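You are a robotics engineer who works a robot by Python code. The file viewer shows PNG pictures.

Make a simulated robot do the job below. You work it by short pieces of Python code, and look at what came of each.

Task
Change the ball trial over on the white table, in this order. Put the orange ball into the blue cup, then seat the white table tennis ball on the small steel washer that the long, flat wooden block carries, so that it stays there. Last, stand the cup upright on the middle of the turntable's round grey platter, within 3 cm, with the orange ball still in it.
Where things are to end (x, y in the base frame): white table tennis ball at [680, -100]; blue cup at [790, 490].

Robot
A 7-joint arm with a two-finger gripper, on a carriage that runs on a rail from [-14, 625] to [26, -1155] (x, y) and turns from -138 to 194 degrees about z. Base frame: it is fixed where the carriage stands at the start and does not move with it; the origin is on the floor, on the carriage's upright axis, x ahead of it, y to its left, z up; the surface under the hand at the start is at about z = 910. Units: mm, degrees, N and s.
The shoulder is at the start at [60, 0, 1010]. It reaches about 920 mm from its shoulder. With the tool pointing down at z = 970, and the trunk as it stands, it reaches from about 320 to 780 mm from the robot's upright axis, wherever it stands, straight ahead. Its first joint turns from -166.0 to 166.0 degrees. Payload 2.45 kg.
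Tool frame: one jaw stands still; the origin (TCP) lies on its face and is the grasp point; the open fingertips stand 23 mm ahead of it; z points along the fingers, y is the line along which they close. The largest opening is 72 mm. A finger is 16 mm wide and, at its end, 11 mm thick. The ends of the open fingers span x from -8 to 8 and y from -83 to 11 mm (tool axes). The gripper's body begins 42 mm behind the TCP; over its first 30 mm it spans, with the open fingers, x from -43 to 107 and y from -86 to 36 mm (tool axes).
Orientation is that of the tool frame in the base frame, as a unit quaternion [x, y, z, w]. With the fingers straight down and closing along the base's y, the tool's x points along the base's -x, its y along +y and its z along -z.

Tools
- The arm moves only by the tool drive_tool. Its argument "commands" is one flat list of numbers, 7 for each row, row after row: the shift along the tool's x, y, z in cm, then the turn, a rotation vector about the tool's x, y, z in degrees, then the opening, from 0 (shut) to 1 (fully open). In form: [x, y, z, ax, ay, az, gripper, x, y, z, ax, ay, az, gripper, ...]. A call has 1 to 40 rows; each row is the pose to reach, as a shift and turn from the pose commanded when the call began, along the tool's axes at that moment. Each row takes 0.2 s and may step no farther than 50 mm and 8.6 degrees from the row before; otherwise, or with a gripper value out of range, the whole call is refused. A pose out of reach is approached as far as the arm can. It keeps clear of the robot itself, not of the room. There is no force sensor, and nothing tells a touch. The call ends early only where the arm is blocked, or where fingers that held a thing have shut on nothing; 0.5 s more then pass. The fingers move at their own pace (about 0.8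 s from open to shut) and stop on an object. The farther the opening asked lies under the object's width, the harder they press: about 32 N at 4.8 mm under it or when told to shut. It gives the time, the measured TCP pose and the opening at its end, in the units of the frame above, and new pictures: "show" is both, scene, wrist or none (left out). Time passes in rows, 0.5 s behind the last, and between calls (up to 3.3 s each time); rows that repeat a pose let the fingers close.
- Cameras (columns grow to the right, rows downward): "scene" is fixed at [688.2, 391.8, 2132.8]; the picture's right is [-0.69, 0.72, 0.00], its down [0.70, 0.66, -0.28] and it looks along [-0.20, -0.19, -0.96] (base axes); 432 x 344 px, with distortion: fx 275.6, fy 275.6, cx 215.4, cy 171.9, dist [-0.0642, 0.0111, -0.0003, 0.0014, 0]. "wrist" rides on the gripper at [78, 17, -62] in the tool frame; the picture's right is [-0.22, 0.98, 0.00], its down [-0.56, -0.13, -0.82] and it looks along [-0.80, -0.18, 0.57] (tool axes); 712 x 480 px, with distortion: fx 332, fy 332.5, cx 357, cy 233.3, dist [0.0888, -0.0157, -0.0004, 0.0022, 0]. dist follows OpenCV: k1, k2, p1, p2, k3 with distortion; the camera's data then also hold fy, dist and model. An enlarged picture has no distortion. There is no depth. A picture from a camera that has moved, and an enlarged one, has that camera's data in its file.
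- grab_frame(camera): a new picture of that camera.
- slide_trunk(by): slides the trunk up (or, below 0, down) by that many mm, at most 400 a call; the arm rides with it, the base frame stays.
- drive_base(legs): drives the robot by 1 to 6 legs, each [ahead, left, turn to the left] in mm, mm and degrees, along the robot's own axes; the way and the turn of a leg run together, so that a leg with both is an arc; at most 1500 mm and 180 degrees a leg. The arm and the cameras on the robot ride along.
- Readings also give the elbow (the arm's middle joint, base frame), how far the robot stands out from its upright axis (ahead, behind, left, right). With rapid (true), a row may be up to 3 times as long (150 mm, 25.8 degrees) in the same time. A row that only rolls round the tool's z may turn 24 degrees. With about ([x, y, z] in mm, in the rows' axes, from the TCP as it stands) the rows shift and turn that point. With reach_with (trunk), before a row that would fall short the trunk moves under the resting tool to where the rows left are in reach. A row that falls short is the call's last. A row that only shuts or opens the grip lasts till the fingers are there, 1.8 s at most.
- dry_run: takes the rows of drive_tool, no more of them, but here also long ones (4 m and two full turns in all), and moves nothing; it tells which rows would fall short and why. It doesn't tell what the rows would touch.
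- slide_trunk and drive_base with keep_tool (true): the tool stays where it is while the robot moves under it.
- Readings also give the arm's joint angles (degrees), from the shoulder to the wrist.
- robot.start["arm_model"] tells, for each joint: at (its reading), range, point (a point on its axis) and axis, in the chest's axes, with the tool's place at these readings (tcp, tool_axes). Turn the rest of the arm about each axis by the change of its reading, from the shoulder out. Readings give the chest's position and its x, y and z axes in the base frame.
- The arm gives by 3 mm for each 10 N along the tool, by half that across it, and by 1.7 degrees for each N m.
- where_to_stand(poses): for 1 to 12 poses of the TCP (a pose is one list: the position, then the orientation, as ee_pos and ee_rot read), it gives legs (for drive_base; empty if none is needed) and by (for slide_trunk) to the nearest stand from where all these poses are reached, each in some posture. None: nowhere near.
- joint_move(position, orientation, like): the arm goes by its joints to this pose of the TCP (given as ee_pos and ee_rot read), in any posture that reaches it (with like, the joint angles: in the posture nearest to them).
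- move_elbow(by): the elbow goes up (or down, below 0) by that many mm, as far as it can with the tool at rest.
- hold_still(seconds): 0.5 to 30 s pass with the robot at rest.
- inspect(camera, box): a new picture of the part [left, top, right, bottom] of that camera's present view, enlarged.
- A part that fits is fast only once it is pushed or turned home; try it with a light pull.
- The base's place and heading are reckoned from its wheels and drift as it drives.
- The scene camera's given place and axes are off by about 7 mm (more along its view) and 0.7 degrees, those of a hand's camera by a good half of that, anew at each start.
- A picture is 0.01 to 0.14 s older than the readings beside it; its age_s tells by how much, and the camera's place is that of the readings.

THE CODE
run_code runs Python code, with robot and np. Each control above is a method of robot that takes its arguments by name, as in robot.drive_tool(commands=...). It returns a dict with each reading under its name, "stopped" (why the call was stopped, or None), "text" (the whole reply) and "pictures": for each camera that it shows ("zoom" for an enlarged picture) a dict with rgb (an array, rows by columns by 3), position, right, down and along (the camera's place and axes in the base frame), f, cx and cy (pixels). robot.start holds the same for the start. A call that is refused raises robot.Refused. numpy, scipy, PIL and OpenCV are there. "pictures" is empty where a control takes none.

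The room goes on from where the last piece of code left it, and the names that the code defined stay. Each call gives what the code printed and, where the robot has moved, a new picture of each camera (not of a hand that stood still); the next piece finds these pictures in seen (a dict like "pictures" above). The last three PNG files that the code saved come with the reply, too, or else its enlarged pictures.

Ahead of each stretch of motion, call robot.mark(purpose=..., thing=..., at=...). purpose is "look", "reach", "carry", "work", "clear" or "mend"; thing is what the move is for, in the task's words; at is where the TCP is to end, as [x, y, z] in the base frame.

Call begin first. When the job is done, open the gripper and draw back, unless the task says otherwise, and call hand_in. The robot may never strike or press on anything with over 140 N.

Request:
begin()

```text
The code runs in /workdir/runs/start0.
t: 0.0
ee_pos: [318.8, 77.5, 1383.4]
ee_rot: [0.0, 1.0, 0.001, 0.0]
gripper_width: 72.0
joint angles: [-11.3, -8.3, 4.1, 78.1, -55.1, 142.5, -40.2]
elbow: [38.2, 0.5, 1417.8]
trunk travel left (down, up): [-493.0, 97.0]
robot x, y, heading: [-3.9, 4.4, -0.0]
stands out: [383.0, 228.0, 837.0, 1367.0]
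chest position: [0.1, 0.2, 1010.0]
chest axes: [[1.0, 0.0, 0.0], [0.0, 1.0, 0.0], [0.0, 0.0, 1.0]]
at 0 s; pictures: scene, wrist
```

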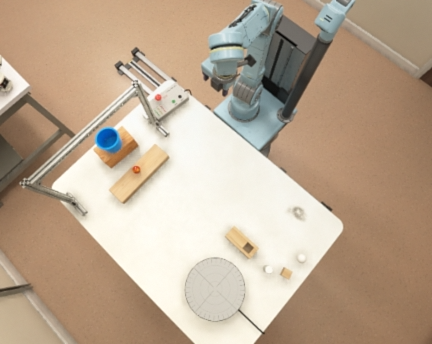

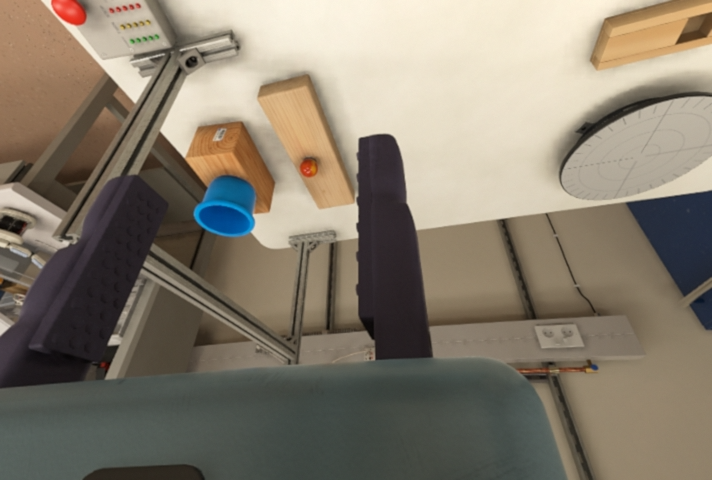

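```python
import json
from PIL import Image
s=robot.start
print({k:(v if k not in('pictures',) else None) for k,v in s.items()})
for c,p in s['pictures'].items():
    print(c,{k:v for k,v in p.items() if k!='rgb'})
r1=robot.inspect(camera='scene',box=[80,110,180,210])
r2=robot.inspect(camera='scene',box=[215,195,325,295])
r3=robot.inspect(camera='scene',box=[0,0,432,344])
for r in (r1,r2,r3):
    print(r['text']); print({k:(v if k!='rgb' else v.shape) for k,v in r['pictures']['zoom'].items()})
```

```text
{'stopped': None, 'text': 't: 0.0\nee_pos: [318.8, 77.5, 1383.4]\nee_rot: [0.0, 1.0, 0.001, 0.0]\ngripper_width: 72.0\njoint angles: [-11.3, -8.3, 4.1, 78.1, -55.1, 142.5, -40.2]\nelbow: [38.2, 0.5, 1417.8]\ntrunk travel left (down, up): [-493.0, 97.0]\nrobot x, y, heading: [-3.9, 4.4, -0.0]\nstands out: [383.0, 228.0, 837.0, 1367.0]\nchest position: [0.1, 0.2, 1010.0]\nchest axes: [[1.0, 0.0, 0.0], [0.0, 1.0, 0.0], [0.0, 0.0, 1.0]]', 't': 0.0, 'ee_pos': [318.8, 77.5, 1383.4], 'ee_rot': [0.0, 1.0, 0.001, 0.0], 'gripper_width': 72.0, 'joint angles': [-11.3, -8.3, 4.1, 78.1, -55.1, 142.5, -40.2], 'elbow': [38.2, 0.5, 1417.8], 'trunk travel left (down, up)': [-493.0, 97.0], 'robot x, y, heading': [-3.9, 4.4, -0.0], 'stands out': [383.0, 228.0, 837.0, 1367.0], 'chest position': [0.1, 0.2, 1010.0], 'chest axes': [[1.0, 0.0, 0.0], [0.0, 1.0, 0.0], [0.0, 0.0, 1.0]], 'pictures': None, 'arm_model': {'at': [-11.3, -8.32, 4.07, 78.13, -55.05, 142.47, -40.22], 'range': [[-164.0, 164.0], [-84.0, 118.0], [-147.0, 147.0], [2.0, 147.0], [-164.0, 164.0], [-164.0, 164.0], [-172.0, 172.0]], 'point': [[60.0, 0.0, -168.4], [60.0, 0.0, 0.0], [42.7, -3.4, 120.5], [38.9, -1.4, 407.1], [119.9, 21.5, 478.8], [319.2, 77.0, 554.8], [319.2, 77.1, 484.8]], 'axis': [[0.0, 0.0, -1.0], [-0.196, 0.9806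, 0.0], [-0.1419, -0.0284, 0.9895], [-0.2644, 0.9644, -0.0103], [0.9043, 0.2516, 0.3448], [0.559, 0.6623, -0.4989], [-0.0002, 0.0022, -1.0]], 'slides': [False, False, False, False, False, False, False], 'tcp': [319.1, 77.4, 373.2], 'tool_axes': [[-1.0, 0.0, 0.0002], [0.0, 1.0, 0.0021], [-0.0002, 0.0022, -1.0]]}}
scene {'position': array([ 688.2,  391.8, 2132.8]), 'right': array([-0.6902,  0.7237,  0.    ]), 'down': array([ 0.6956,  0.6634, -0.276 ]), 'along': array([-0.1997, -0.1905, -0.9612]), 'f': 275.6, 'cx': 215.4, 'cy': 171.9, 'fy': 275.6, 'dist': array([-0.0642,  0.0111, -0.0003,  0.0014,  0.    ]), 'model': 'radial', 'age_s': 0.128}
wrist {'position': array([ 240.2,   94.8, 1445.6]), 'right': array([0.2173, 0.9761, 0.0022]), 'down': array([ 0.561 , -0.1268,  0.8181]), 'along': array([ 0.7988, -0.1765, -0.5751]), 'f': 332.0, 'cx': 357.0, 'cy': 233.3, 'fy': 332.5, 'dist': array([ 0.0888, -0.0157, -0.0004,  0.0022,  0.    ]), 'model': 'radial', 'age_s': 0.127}
3.37 times; it has an f, cx and cy of its own
{'position': array([ 688.2,  391.8, 2132.8]), 'right': array([-0.6902,  0.7237,  0.    ]), 'down': array([ 0.6956,  0.6634, -0.276 ]), 'along': array([-0.1997, -0.1905, -0.9612]), 'f': 927.8, 'cx': 508.3, 'cy': 212.3, 'age_s': 0.128, 'rgb': (343, 432, 3)}
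3.34 times; it has an f, cx and cy of its own
{'position': array([ 688.2,  391.8, 2132.8]), 'right': array([-0.6902,  0.7237,  0.    ]), 'down': array([ 0.6956,  0.6634, -0.276 ]), 'along': array([-0.1997, -0.1905, -0.9612]), 'f': 920.1, 'cx': 30.0, 'cy': -77.3, 'age_s': 0.128, 'rgb': (343, 432, 3)}
0.94 times; it has an f, cx and cy of its own
{'position': array([ 688.2,  391.8, 2132.8]), 'right': array([-0.6902,  0.7237,  0.    ]), 'down': array([ 0.6956,  0.6634, -0.276 ]), 'along': array([-0.1997, -0.1905, -0.9612]), 'f': 258.0, 'cx': 216.3, 'cy': 171.1, 'age_s': 0.128, 'rgb': (343, 432, 3)}
at 0 s; pictures: 002_zoom.png, 003_zoom.png, 004_zoom.png
```

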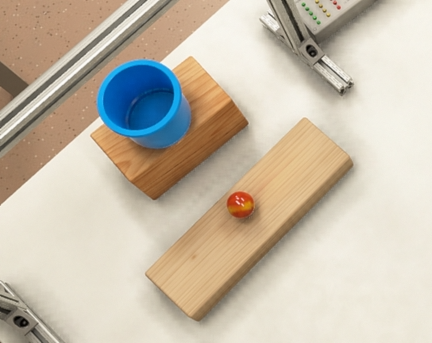

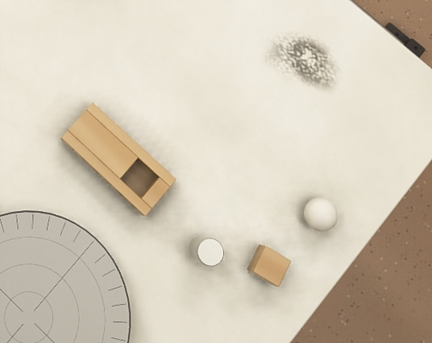

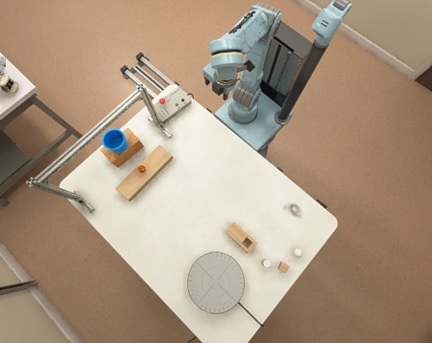

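```python
Z={}
def zoom(cam,box,name):
    r=robot.inspect(camera=cam,box=box); p=r['pictures']['zoom']; Z[name]=p
    Image.fromarray(p['rgb']).resize((p['rgb'].shape[1]*2,p['rgb'].shape[0]*2),Image.LANCZOS).save(name+'.png')
    print(name,{k:(v if k!='rgb' else v.shape) for k,v in p.items() if k in('f','cx','cy','rgb')})
    return p
zoom('scene',[88,120,160,177],'s_cup')
zoom('scene',[254,200,326,284],'s_white')
zoom('wrist',[170,60,380,250],'w_cup')
```

```text
s_cup {'f': 1606.5, 'cx': 756.1, 'cy': 310.2, 'rgb': (343, 432, 3)}
s_white {'f': 1096.6, 'cx': -85.1, 'cy': -112.1, 'rgb': (343, 432, 3)}
w_cup {'f': 859.6, 'cx': 563.0, 'cy': 437.8, 'rgb': (481, 712, 3)}
at 0 s; pictures: s_cup.png, s_white.png, w_cup.png
```

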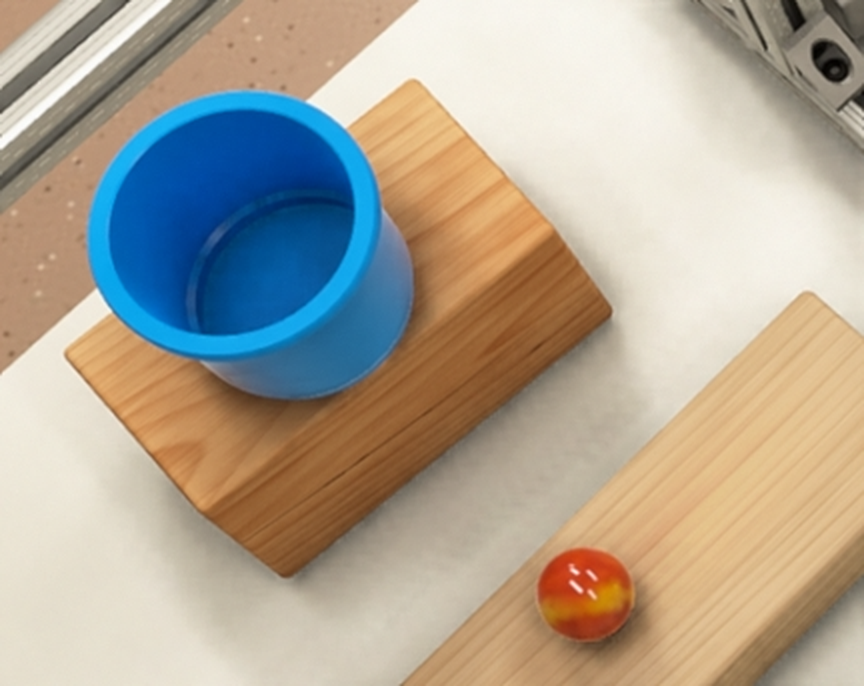

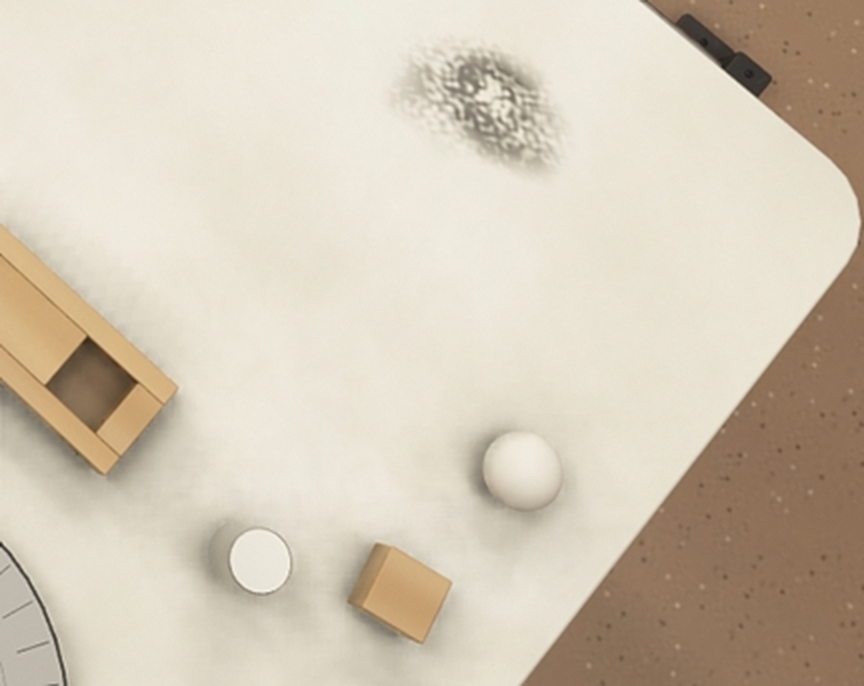

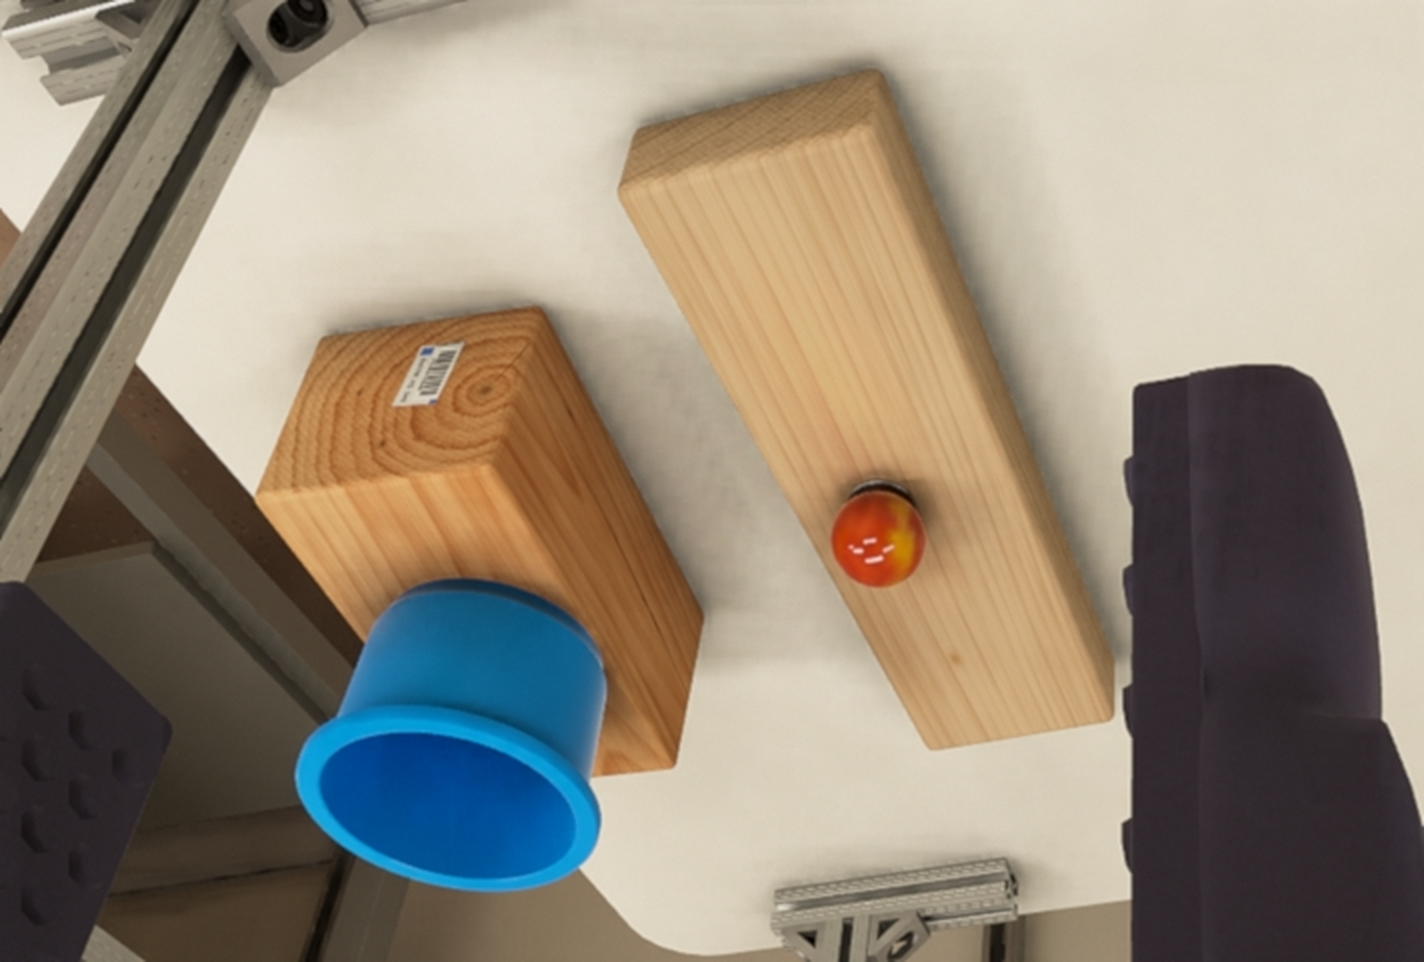

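```python
import cv2
from scipy.spatial.transform import Rotation as R
from scipy.optimize import least_squares
np.set_printoptions(precision=1,suppress=True,linewidth=150)
def ray(p,u,v,s=1):
    u=(u+.5)/s-.5; v=(v+.5)/s-.5
    if 'dist' in p:
        K=np.array([[p['f'],0,p['cx']],[0,p['fy'],p['cy']],[0,0,1.]])
        x,y=cv2.undistortPoints(np.array([[[u,v]]],float),K,np.array(p['dist']))[0,0]
    else: x=(u-p['cx'])/p['f']; y=(v-p['cy'])/p['f']
    d=p['along']+x*p['right']+y*p['down']
    return np.array(p['position'],float),d/np.linalg.norm(d)
def proj(p,X,s=1):
    X=np.atleast_2d(X)-p['position']; c=np.c_[X@p['right'],X@p['down'],X@p['along']]
    if 'dist' in p:
        K=np.array([[p['f'],0,p['cx']],[0,p['fy'],p['cy']],[0,0,1.]])
        uv=cv2.projectPoints(c,np.zeros(3),np.zeros(3),K,np.array(p['dist']))[0][:,0]
    else: uv=c[:,:2]/c[:,2:]*p['f']+[p['cx'],p['cy']]
    return (uv+.5)*s-.5
def onz(r,z): o,d=r; return o+d*(z-o[2])/d[2]
def tri(*rs):
    A=sum(np.eye(3)-np.outer(d,d) for o,d in rs); b=sum((np.eye(3)-np.outer(d,d))@o for o,d in rs)
    X=np.linalg.solve(A,b); return X,[round(np.linalg.norm(np.cross(X-o,d)),1) for o,d in rs]
S=Z['s_cup'];W=Z['w_cup']
for n,a,b in [('orange',(586,594),(878,538)),('tall top near-right',(555,230),(492,467)),('tall top near-left',(414,80),(258,494)),('tall bot near right',(612,315),(540,309)),('tall top far right',(205,512),(675,767)),('tall bot far right',(287,577),(703,615)),('long top near left',(808,291),(620,190)),('cup rim centre',(235,224),(447,801))]:
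    print(n,*tri(ray(S,*a,2),ray(W,*b,2)))
print('white',onz(ray(Z['s_white'],522,470,2),930))
zoom('scene',[178,250,252,326],'s_tt')
zoom('scene',[10,60,190,230],'s_frame')
zoom('wrist',[540,60,712,220],'w_tt')
```

```text
orange [ 680.2 -103.4  953.5] [np.float64(2.4), np.float64(2.4)]
tall top near-right [ 591.  -210.1  983.9] [np.float64(1.1), np.float64(1.1)]
tall top near-left [ 586.6 -299.8  980.4] [np.float64(0.8), np.float64(0.8)]
tall bot near right [ 592.4 -211.7  894.1] [np.float64(1.3), np.float64(1.3)]
tall top far right [ 757.8 -218.   986.1] [np.float64(1.5), np.float64(1.5)]
tall bot far right [ 758.1 -219.4  897.3] [np.float64(2.3), np.float64(2.3)]
long top near left [ 533.7 -144.8  928.1] [np.float64(2.2), np.float64(2.2)]
cup rim centre [ 675.3 -257.1 1059. ] [np.float64(0.0), np.float64(0.0)]
white [461.8 675.8 930. ]
s_tt {'f': 1197.2, 'cx': 218.3, 'cy': -341.3, 'rgb': (343, 432, 3)}
s_frame {'f': 531.7, 'cx': 447.5, 'cy': 226.1, 'rgb': (343, 432, 3)}
w_tt {'f': 1042.0, 'cx': -395.9, 'cy': 519.4, 'rgb': (481, 712, 3)}
at 0 s; pictures: s_tt.png, s_frame.png, w_tt.png
```

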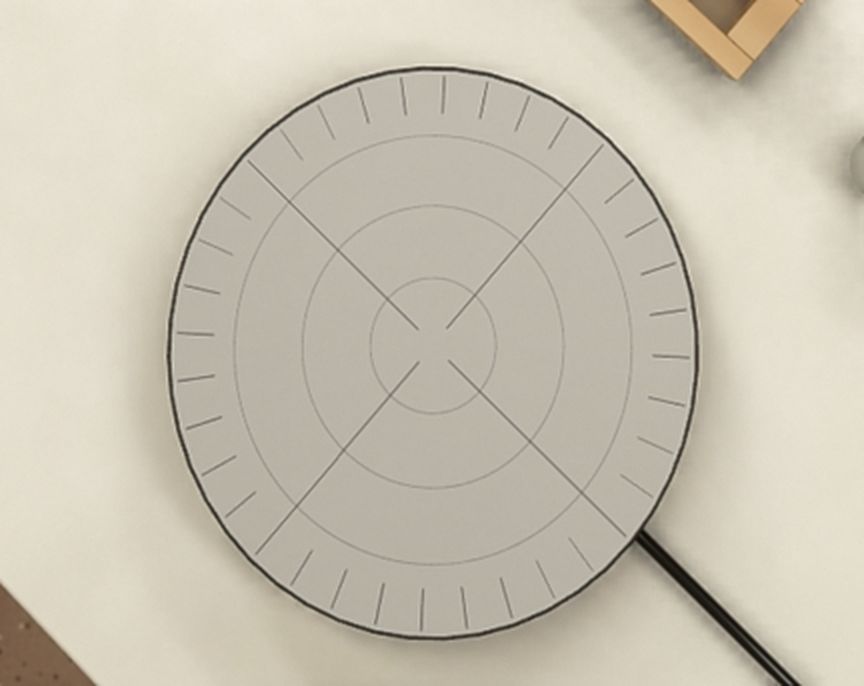

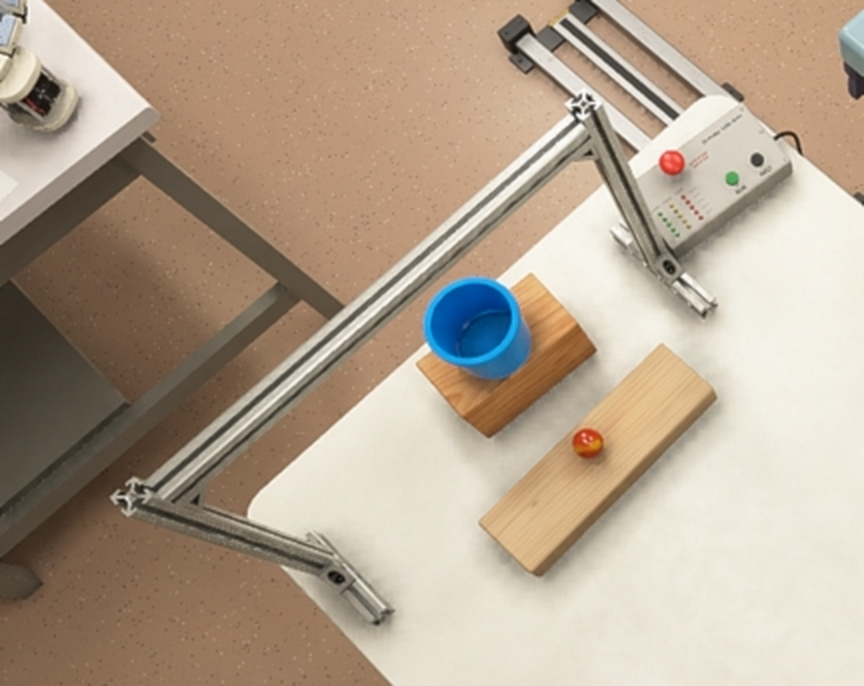

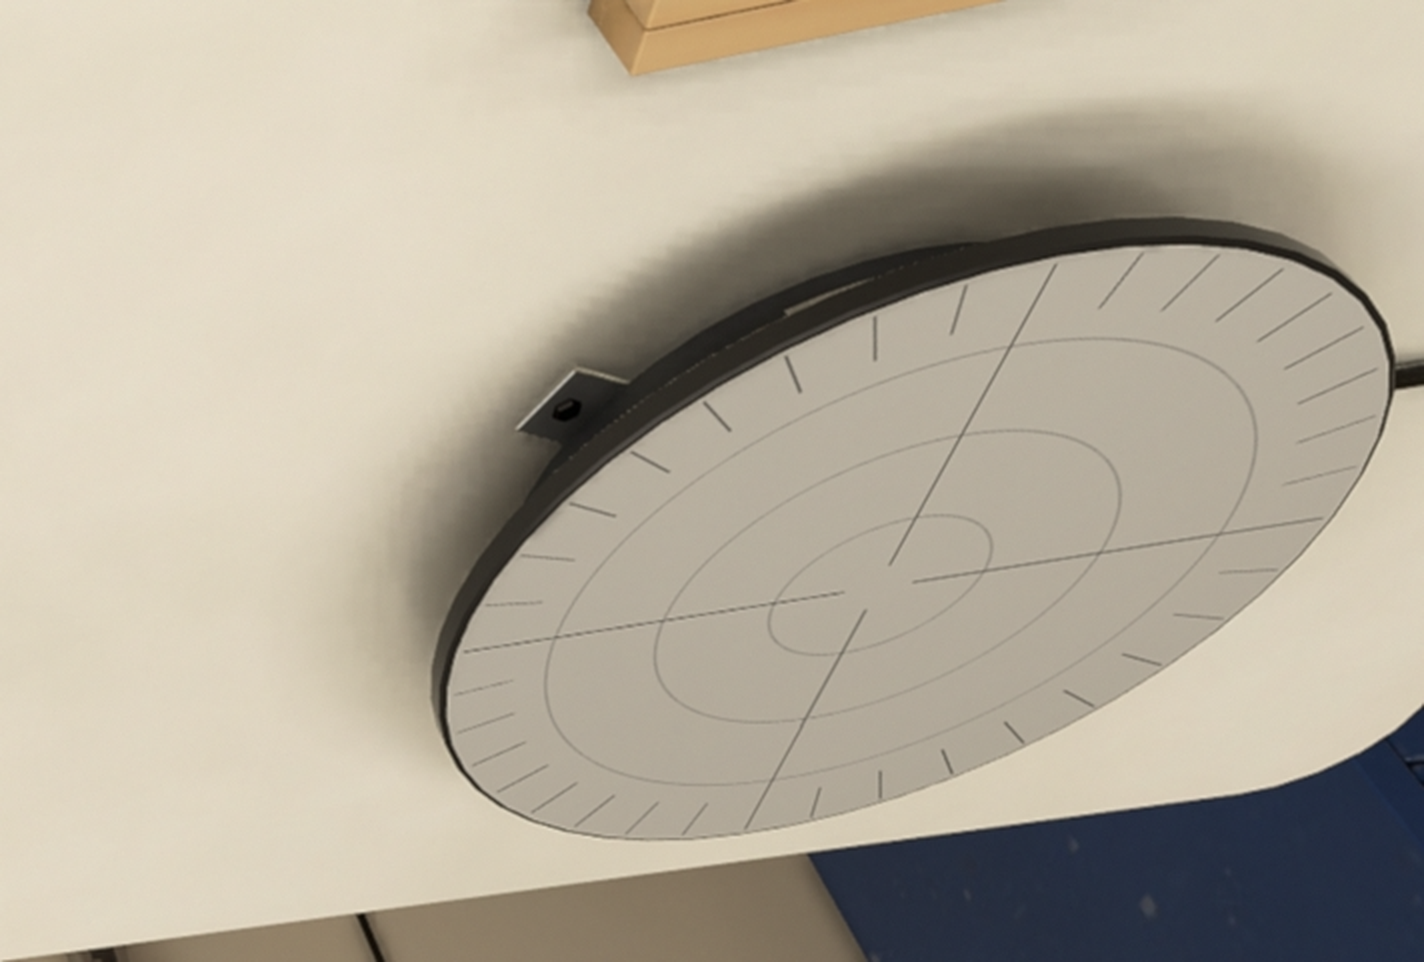

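```python
for n,a,b in [('tt centre',(433,345),(878,587)),('tt -y',(248,160),(463,652)),('tt -x',(603,146),(1056,264)),('tt +y',(625,535),(1321,519)),('tt +x',(257,554),(746,829))]:
    print(n,*tri(ray(Z['s_tt'],*a,2),ray(Z['w_tt'],*b,2)))
zoom('wrist',[0,0,400,400],'w_frame')
zoom('wrist',[220,210,380,380],'w_frame2')
zoom('scene',[110,65,200,145],'s_frame2')
```

```text
tt centre [792.8 497.7 961.3] [np.float64(6.4), np.float64(6.4)]
tt -y [795.5 380.8 960.1] [np.float64(5.7), np.float64(5.7)]
tt -x [676.2 495.7 961.1] [np.float64(6.6), np.float64(6.6)]
tt +y [789.6 613.2 963.3] [np.float64(6.9), np.float64(6.9)]
tt +x [909.2 500.3 961.8] [np.float64(5.9), np.float64(5.9)]
w_frame {'f': 412.8, 'cx': 438.8, 'cy': 278.4, 'rgb': (481, 712, 3)}
w_frame2 {'f': 954.4, 'cx': 517.5, 'cy': 66.6, 'rgb': (481, 712, 3)}
s_frame2 {'f': 1152.4, 'cx': 473.2, 'cy': 455.6, 'rgb': (343, 432, 3)}
at 0 s; pictures: w_frame.png, w_frame2.png, s_frame2.png
```

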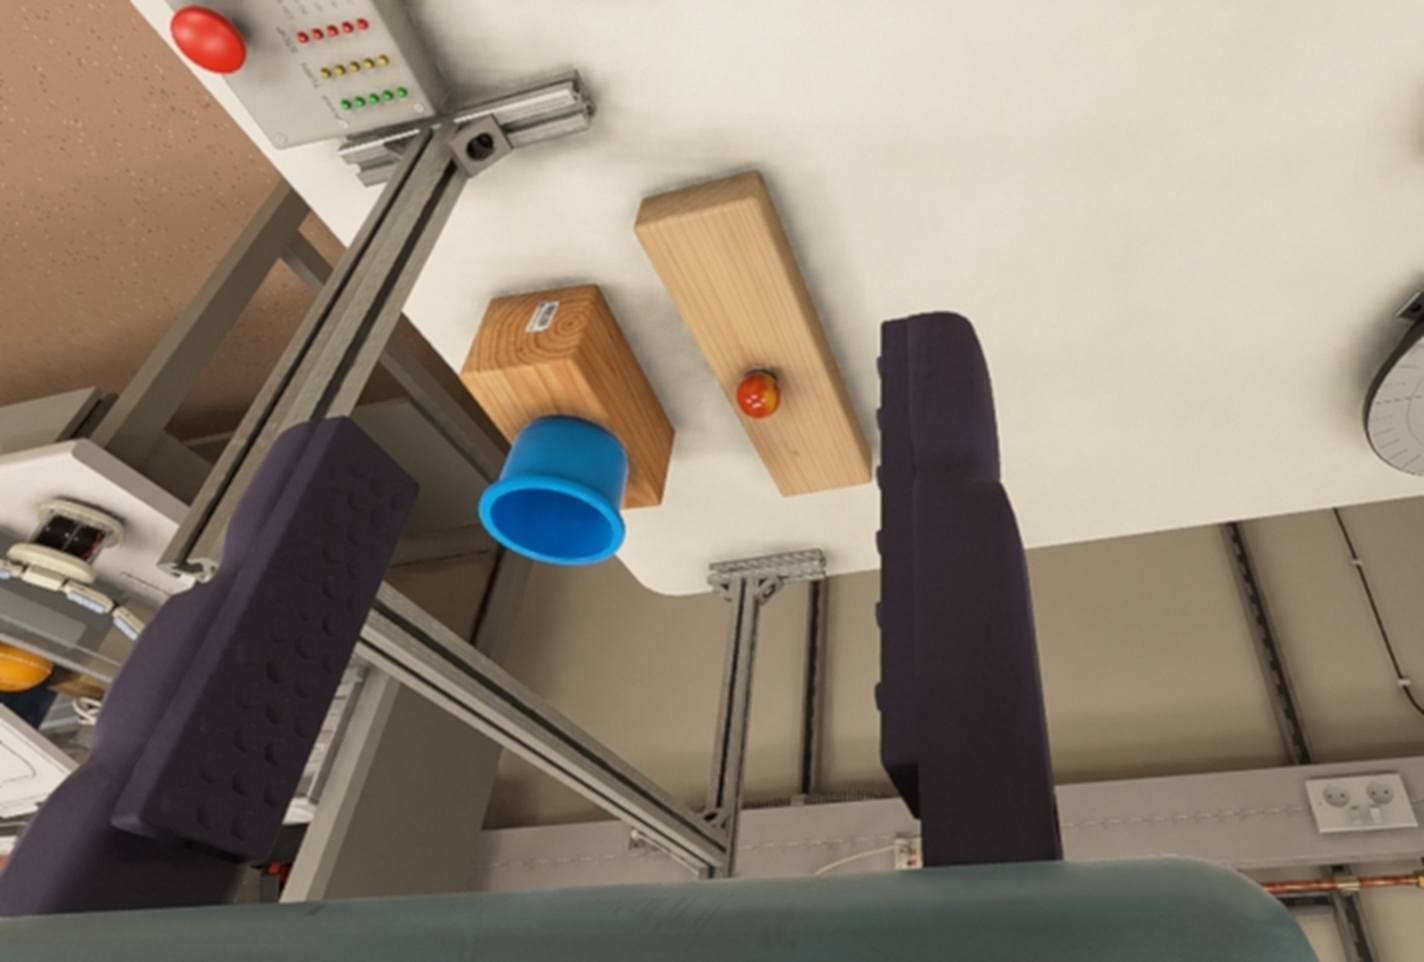

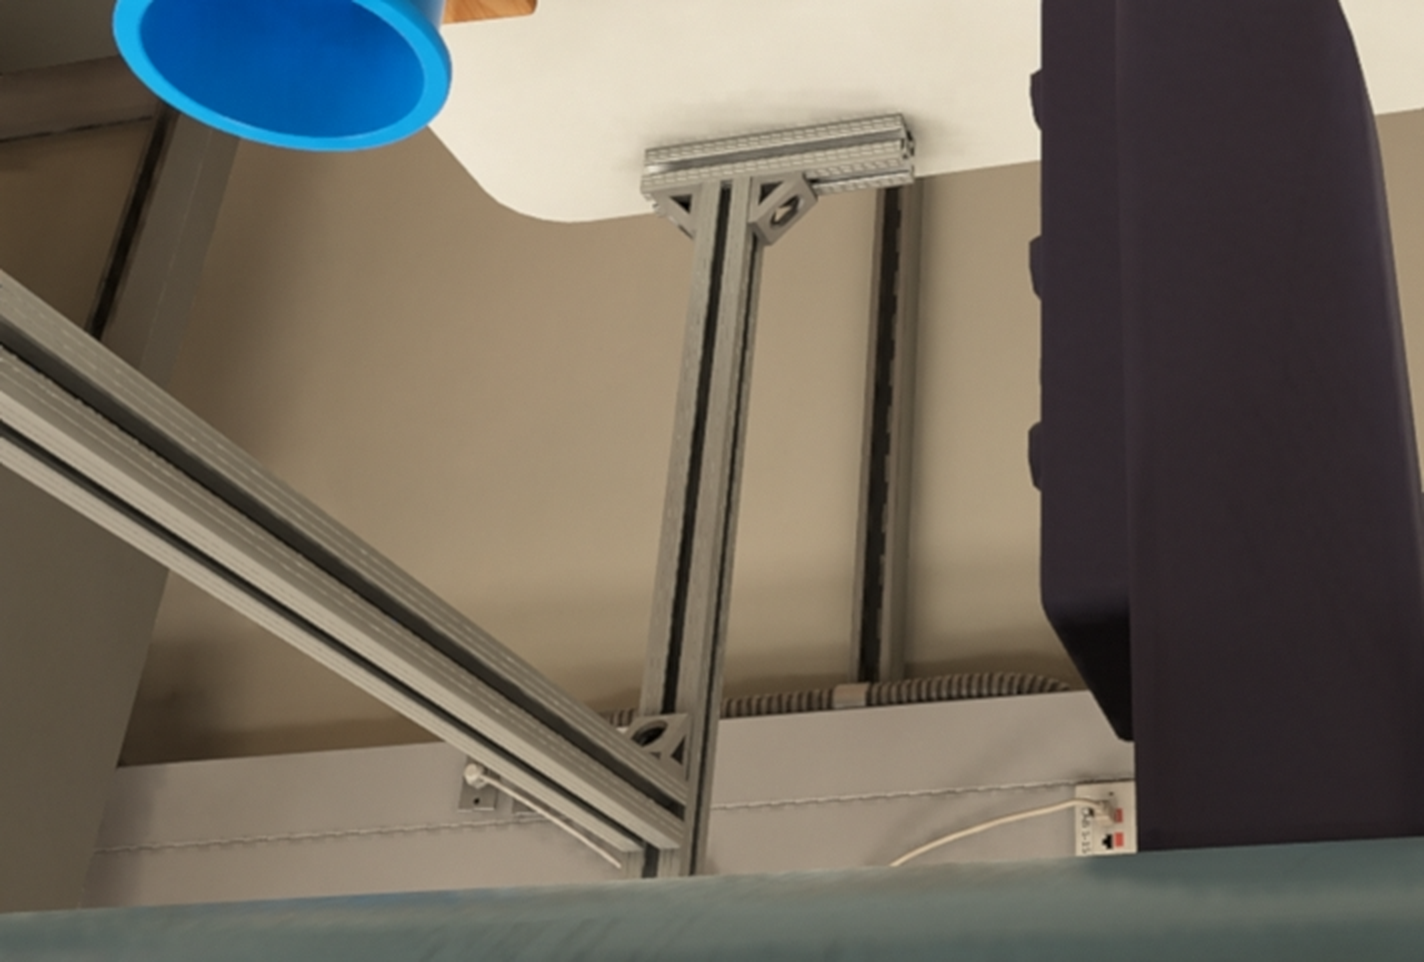

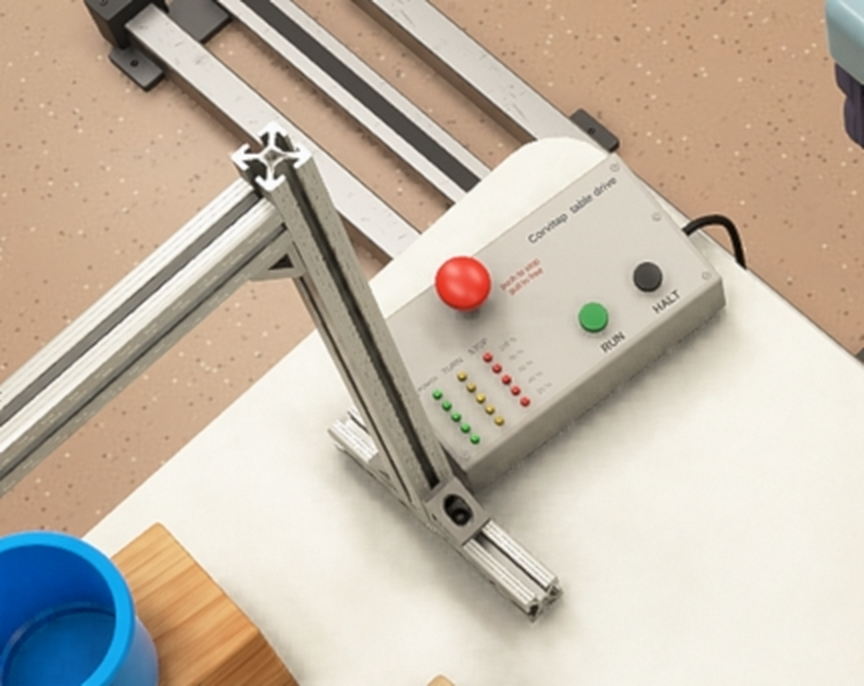

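```python
print('near post top',*tri(ray(Z['s_frame2'],271,157,2),ray(Z['w_frame'],195,578,2)))
print('bolt',*tri(ray(Z['s_frame2'],457,511,2),ray(Z['w_frame'],481,147,2)))
print('estop',*tri(ray(Z['s_frame2'],463,283,2),ray(Z['w_frame'],208,39,2)))
print('led',*tri(ray(Z['s_frame2'],475,440,2),ray(Z['w_frame'],402,92,2)))
print('far bolt',*tri(ray(Z['s_frame'],336,577,2),ray(Z['w_frame2'],785,210,2)))
for z in (1250,1280,1300,1320):
    print(z,onz(ray(Z['s_frame'],130,496,2),z),onz(ray(Z['s_frame'],583,104,2),z))
def onx(r,x,i=0): o,d=r; return o+d*(x-o[i])/d[i]
for uv in [(685,785),(685,848),(640,845)]:
    print(onx(ray(Z['w_frame2'],*uv,2),935))
# cup rim
for uv in [(89,232),(381,205),(245,90),(222,361),(109,235),(355,205),(245,109),(222,336)]:
    print(onz(ray(S,*uv,2),1059))
print('cup base',[onz(ray(S,*uv,2),985) for uv in [(413,280),(300,399),(380,360),(230,380)]])
print('orange d',97/2/S['f']*((np.array([680,-103,953])-S['position'])@S['along']), 92/2/W['f']*((np.array([680,-103,953])-W['position'])@W['along']))
p=Z['s_white'];print('white d',79/2/p['f']*((np.array([461,675,925])-p['position'])@p['along']))
zoom('scene',[180,0,370,160],'s_robot')
```

```text
near post top [ 458.1 -238.9 1253.4] [np.float64(4.4), np.float64(4.4)]
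bolt [ 459.  -213.3  928.2] [np.float64(1.1), np.float64(1.1)]
estop [ 362.3 -305.8  953.3] [np.float64(0.7), np.float64(0.7)]
led [ 420.  -241.9  923.5] [np.float64(0.5), np.float64(0.5)]
far bolt [ 982.2 -198.   938.9] [np.float64(3.2), np.float64(3.2)]
1250 [ 983.7 -229.6 1250. ] [ 460.1 -237.5 1250. ]
1280 [ 973.6 -208.4 1280. ] [ 467.9 -216.2 1280. ]
1300 [ 966.9 -194.4 1300. ] [ 473.  -201.9 1300. ]
1320 [ 960.2 -180.3 1320. ] [ 478.2 -187.6 1320. ]
[ 935.  -196.9 1228.9]
[ 935.  -194.3 1252.4]
[ 935.  -212.6 1250.3]
[ 713.6 -292.8 1059. ]
[ 634.1 -224.6 1059. ]
[ 638.6 -295.  1059. ]
[ 712.6 -219.9 1059. ]
[ 709.4 -286.6 1059. ]
[ 640.6 -231.4 1059. ]
[ 643.5 -289.2 1059. ]
[ 706.4 -227.3 1059. ]
cup base [array([ 642.3, -234.6,  985. ]), array([ 703.8, -228.9,  985. ]), array([ 672.5, -218.9,  985. ]), array([ 717.1, -254. ,  985. ])]
orange d 37.131126019296616 35.828102838529546
white d 41.50848458872881
s_robot {'f': 565.6, 'cx': 88.3, 'cy': 367.5, 'rgb': (343, 432, 3)}
at 0 s; pictures: s_robot.png
```

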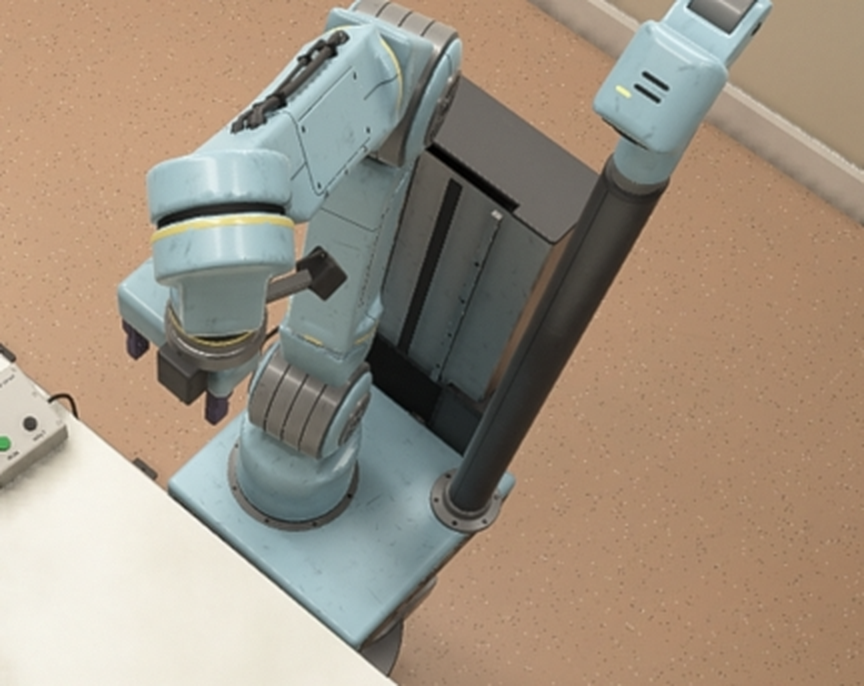

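```python
R0=R.from_quat([0,1,0,0])
def ori(yaw,tilt): # tilt: wrist leans toward tool +x (camera side low)
    return R.from_euler('z',yaw,degrees=True)*R.from_euler('y',-tilt,degrees=True)*R0
print(np.round(ori(-45,40).as_matrix()*100))
poses=[([688,-87,970],ori(-26,10)),([688,-244,1065],ori(-45,42)),([712,-220,1055],ori(-45,40)),([447,690,938],ori(45,0)),([760,530,1030],ori(35,40)),([760,530,1090],ori(35,40))]
r=robot.where_to_stand(poses=[list(map(float,p))+list(map(float,o.as_quat())) for p,o in poses]);print(r['text'])
p=zoom('scene',[200,20,270,100],'s_wrist')
for X in ([319,77,1565],[319,77,1495],[319,77,1383],[240,95,1445],[319,82,1360],[319,0,1360]): print(X,proj(p,np.array(X,float),2))
```

```text
[[-54.  71.  45.]
 [ 54.  71. -45.]
 [-64.   0. -77.]]
legs: [[-4.7, 208.1, 0.0]]
by: 0.0
s_wrist {'f': 1140.6, 'cx': 133.6, 'cy': 641.9, 'rgb': (343, 432, 3)}
[319, 77, 1565] [[358.4 247.1]]
[319, 77, 1495] [[350.2 399.6]]
[319, 77, 1383] [[339.8 593.6]]
[240, 95, 1445] [[534.9 383.2]]
[319, 82, 1360] [[347.5 635.4]]
[319, 0, 1360] [[194.2 507.6]]
at 0 s; pictures: scene, wrist, s_wrist.png
```

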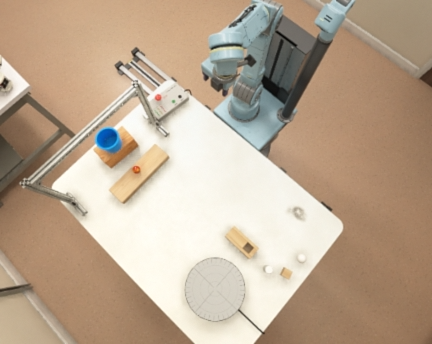

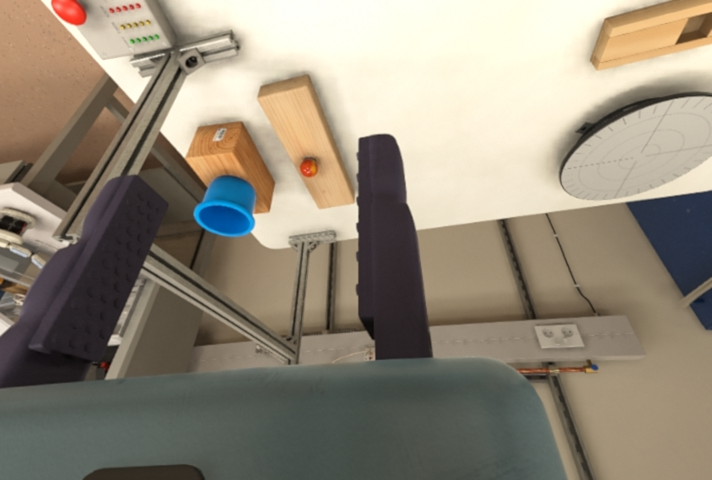

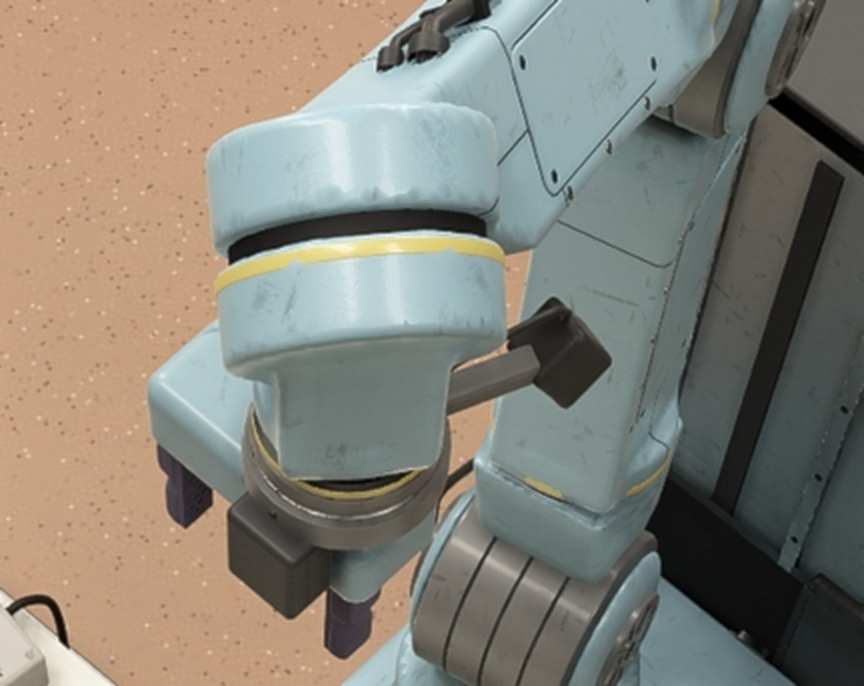

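```python
robot.mark(purpose='reach',thing='orange ball',at=[688,-87,968])
r=robot.drive_base(legs=[[-4.7,208,0]]);print(r['text'],r['stopped']); last=r
```

```text
t: 1.8
ee_pos: [315.6, 284.9, 1383.2]
ee_rot: [0.0, 1.0, 0.001, 0.0]
gripper_width: 72.0
joint angles: [-11.3, -8.3, 4.1, 78.1, -55.1, 142.5, -40.2]
elbow: [35.5, 204.8, 1419.6]
trunk travel left (down, up): [-493.0, 97.0]
robot x, y, heading: [-4.6, 210.0, -0.1]
stands out: [383.0, 228.0, 630.0, 1575.0]
chest position: [-4.2, 208.9, 1009.5]
chest axes: [[1.0, 0.0, -0.0001], [0.0, 1.0, -0.0002], [0.0001, 0.0002, 1.0]] None
at 2 s; pictures: scene, wrist
```

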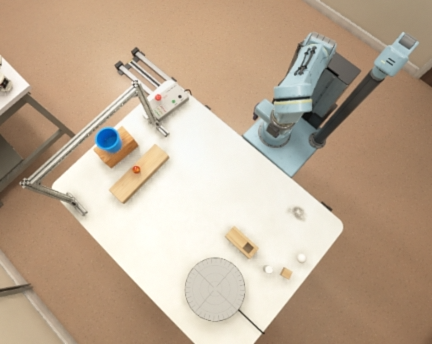

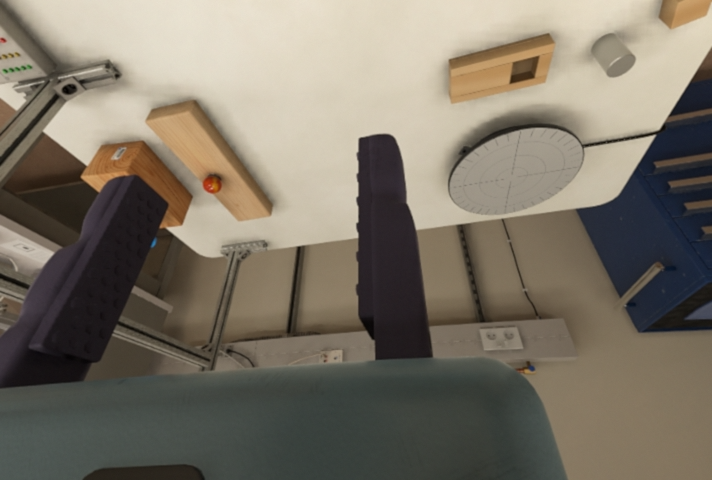

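```python
POSE={}
for n in ('w_cup','w_tt','w_frame','w_frame2'): POSE[n]=(np.array(s['ee_pos']),R.from_quat(s['ee_rot']))
zoom('wrist',[70,85,280,235],'w2_cup')
zoom('wrist',[435,110,600,225],'w2_tt')
zoom('wrist',[440,0,712,120],'w2_box')
```

```text
w2_cup {'f': 1087.7, 'cx': 928.6, 'cy': 475.5, 'rgb': (481, 712, 3)}
w2_tt {'f': 1411.8, 'cx': -301.5, 'cy': 514.4, 'rgb': (481, 712, 3)}
w2_box {'f': 952.4, 'cx': -227.5, 'cy': 684.1, 'rgb': (481, 712, 3)}
at 2 s; pictures: w2_cup.png, w2_tt.png, w2_box.png
```

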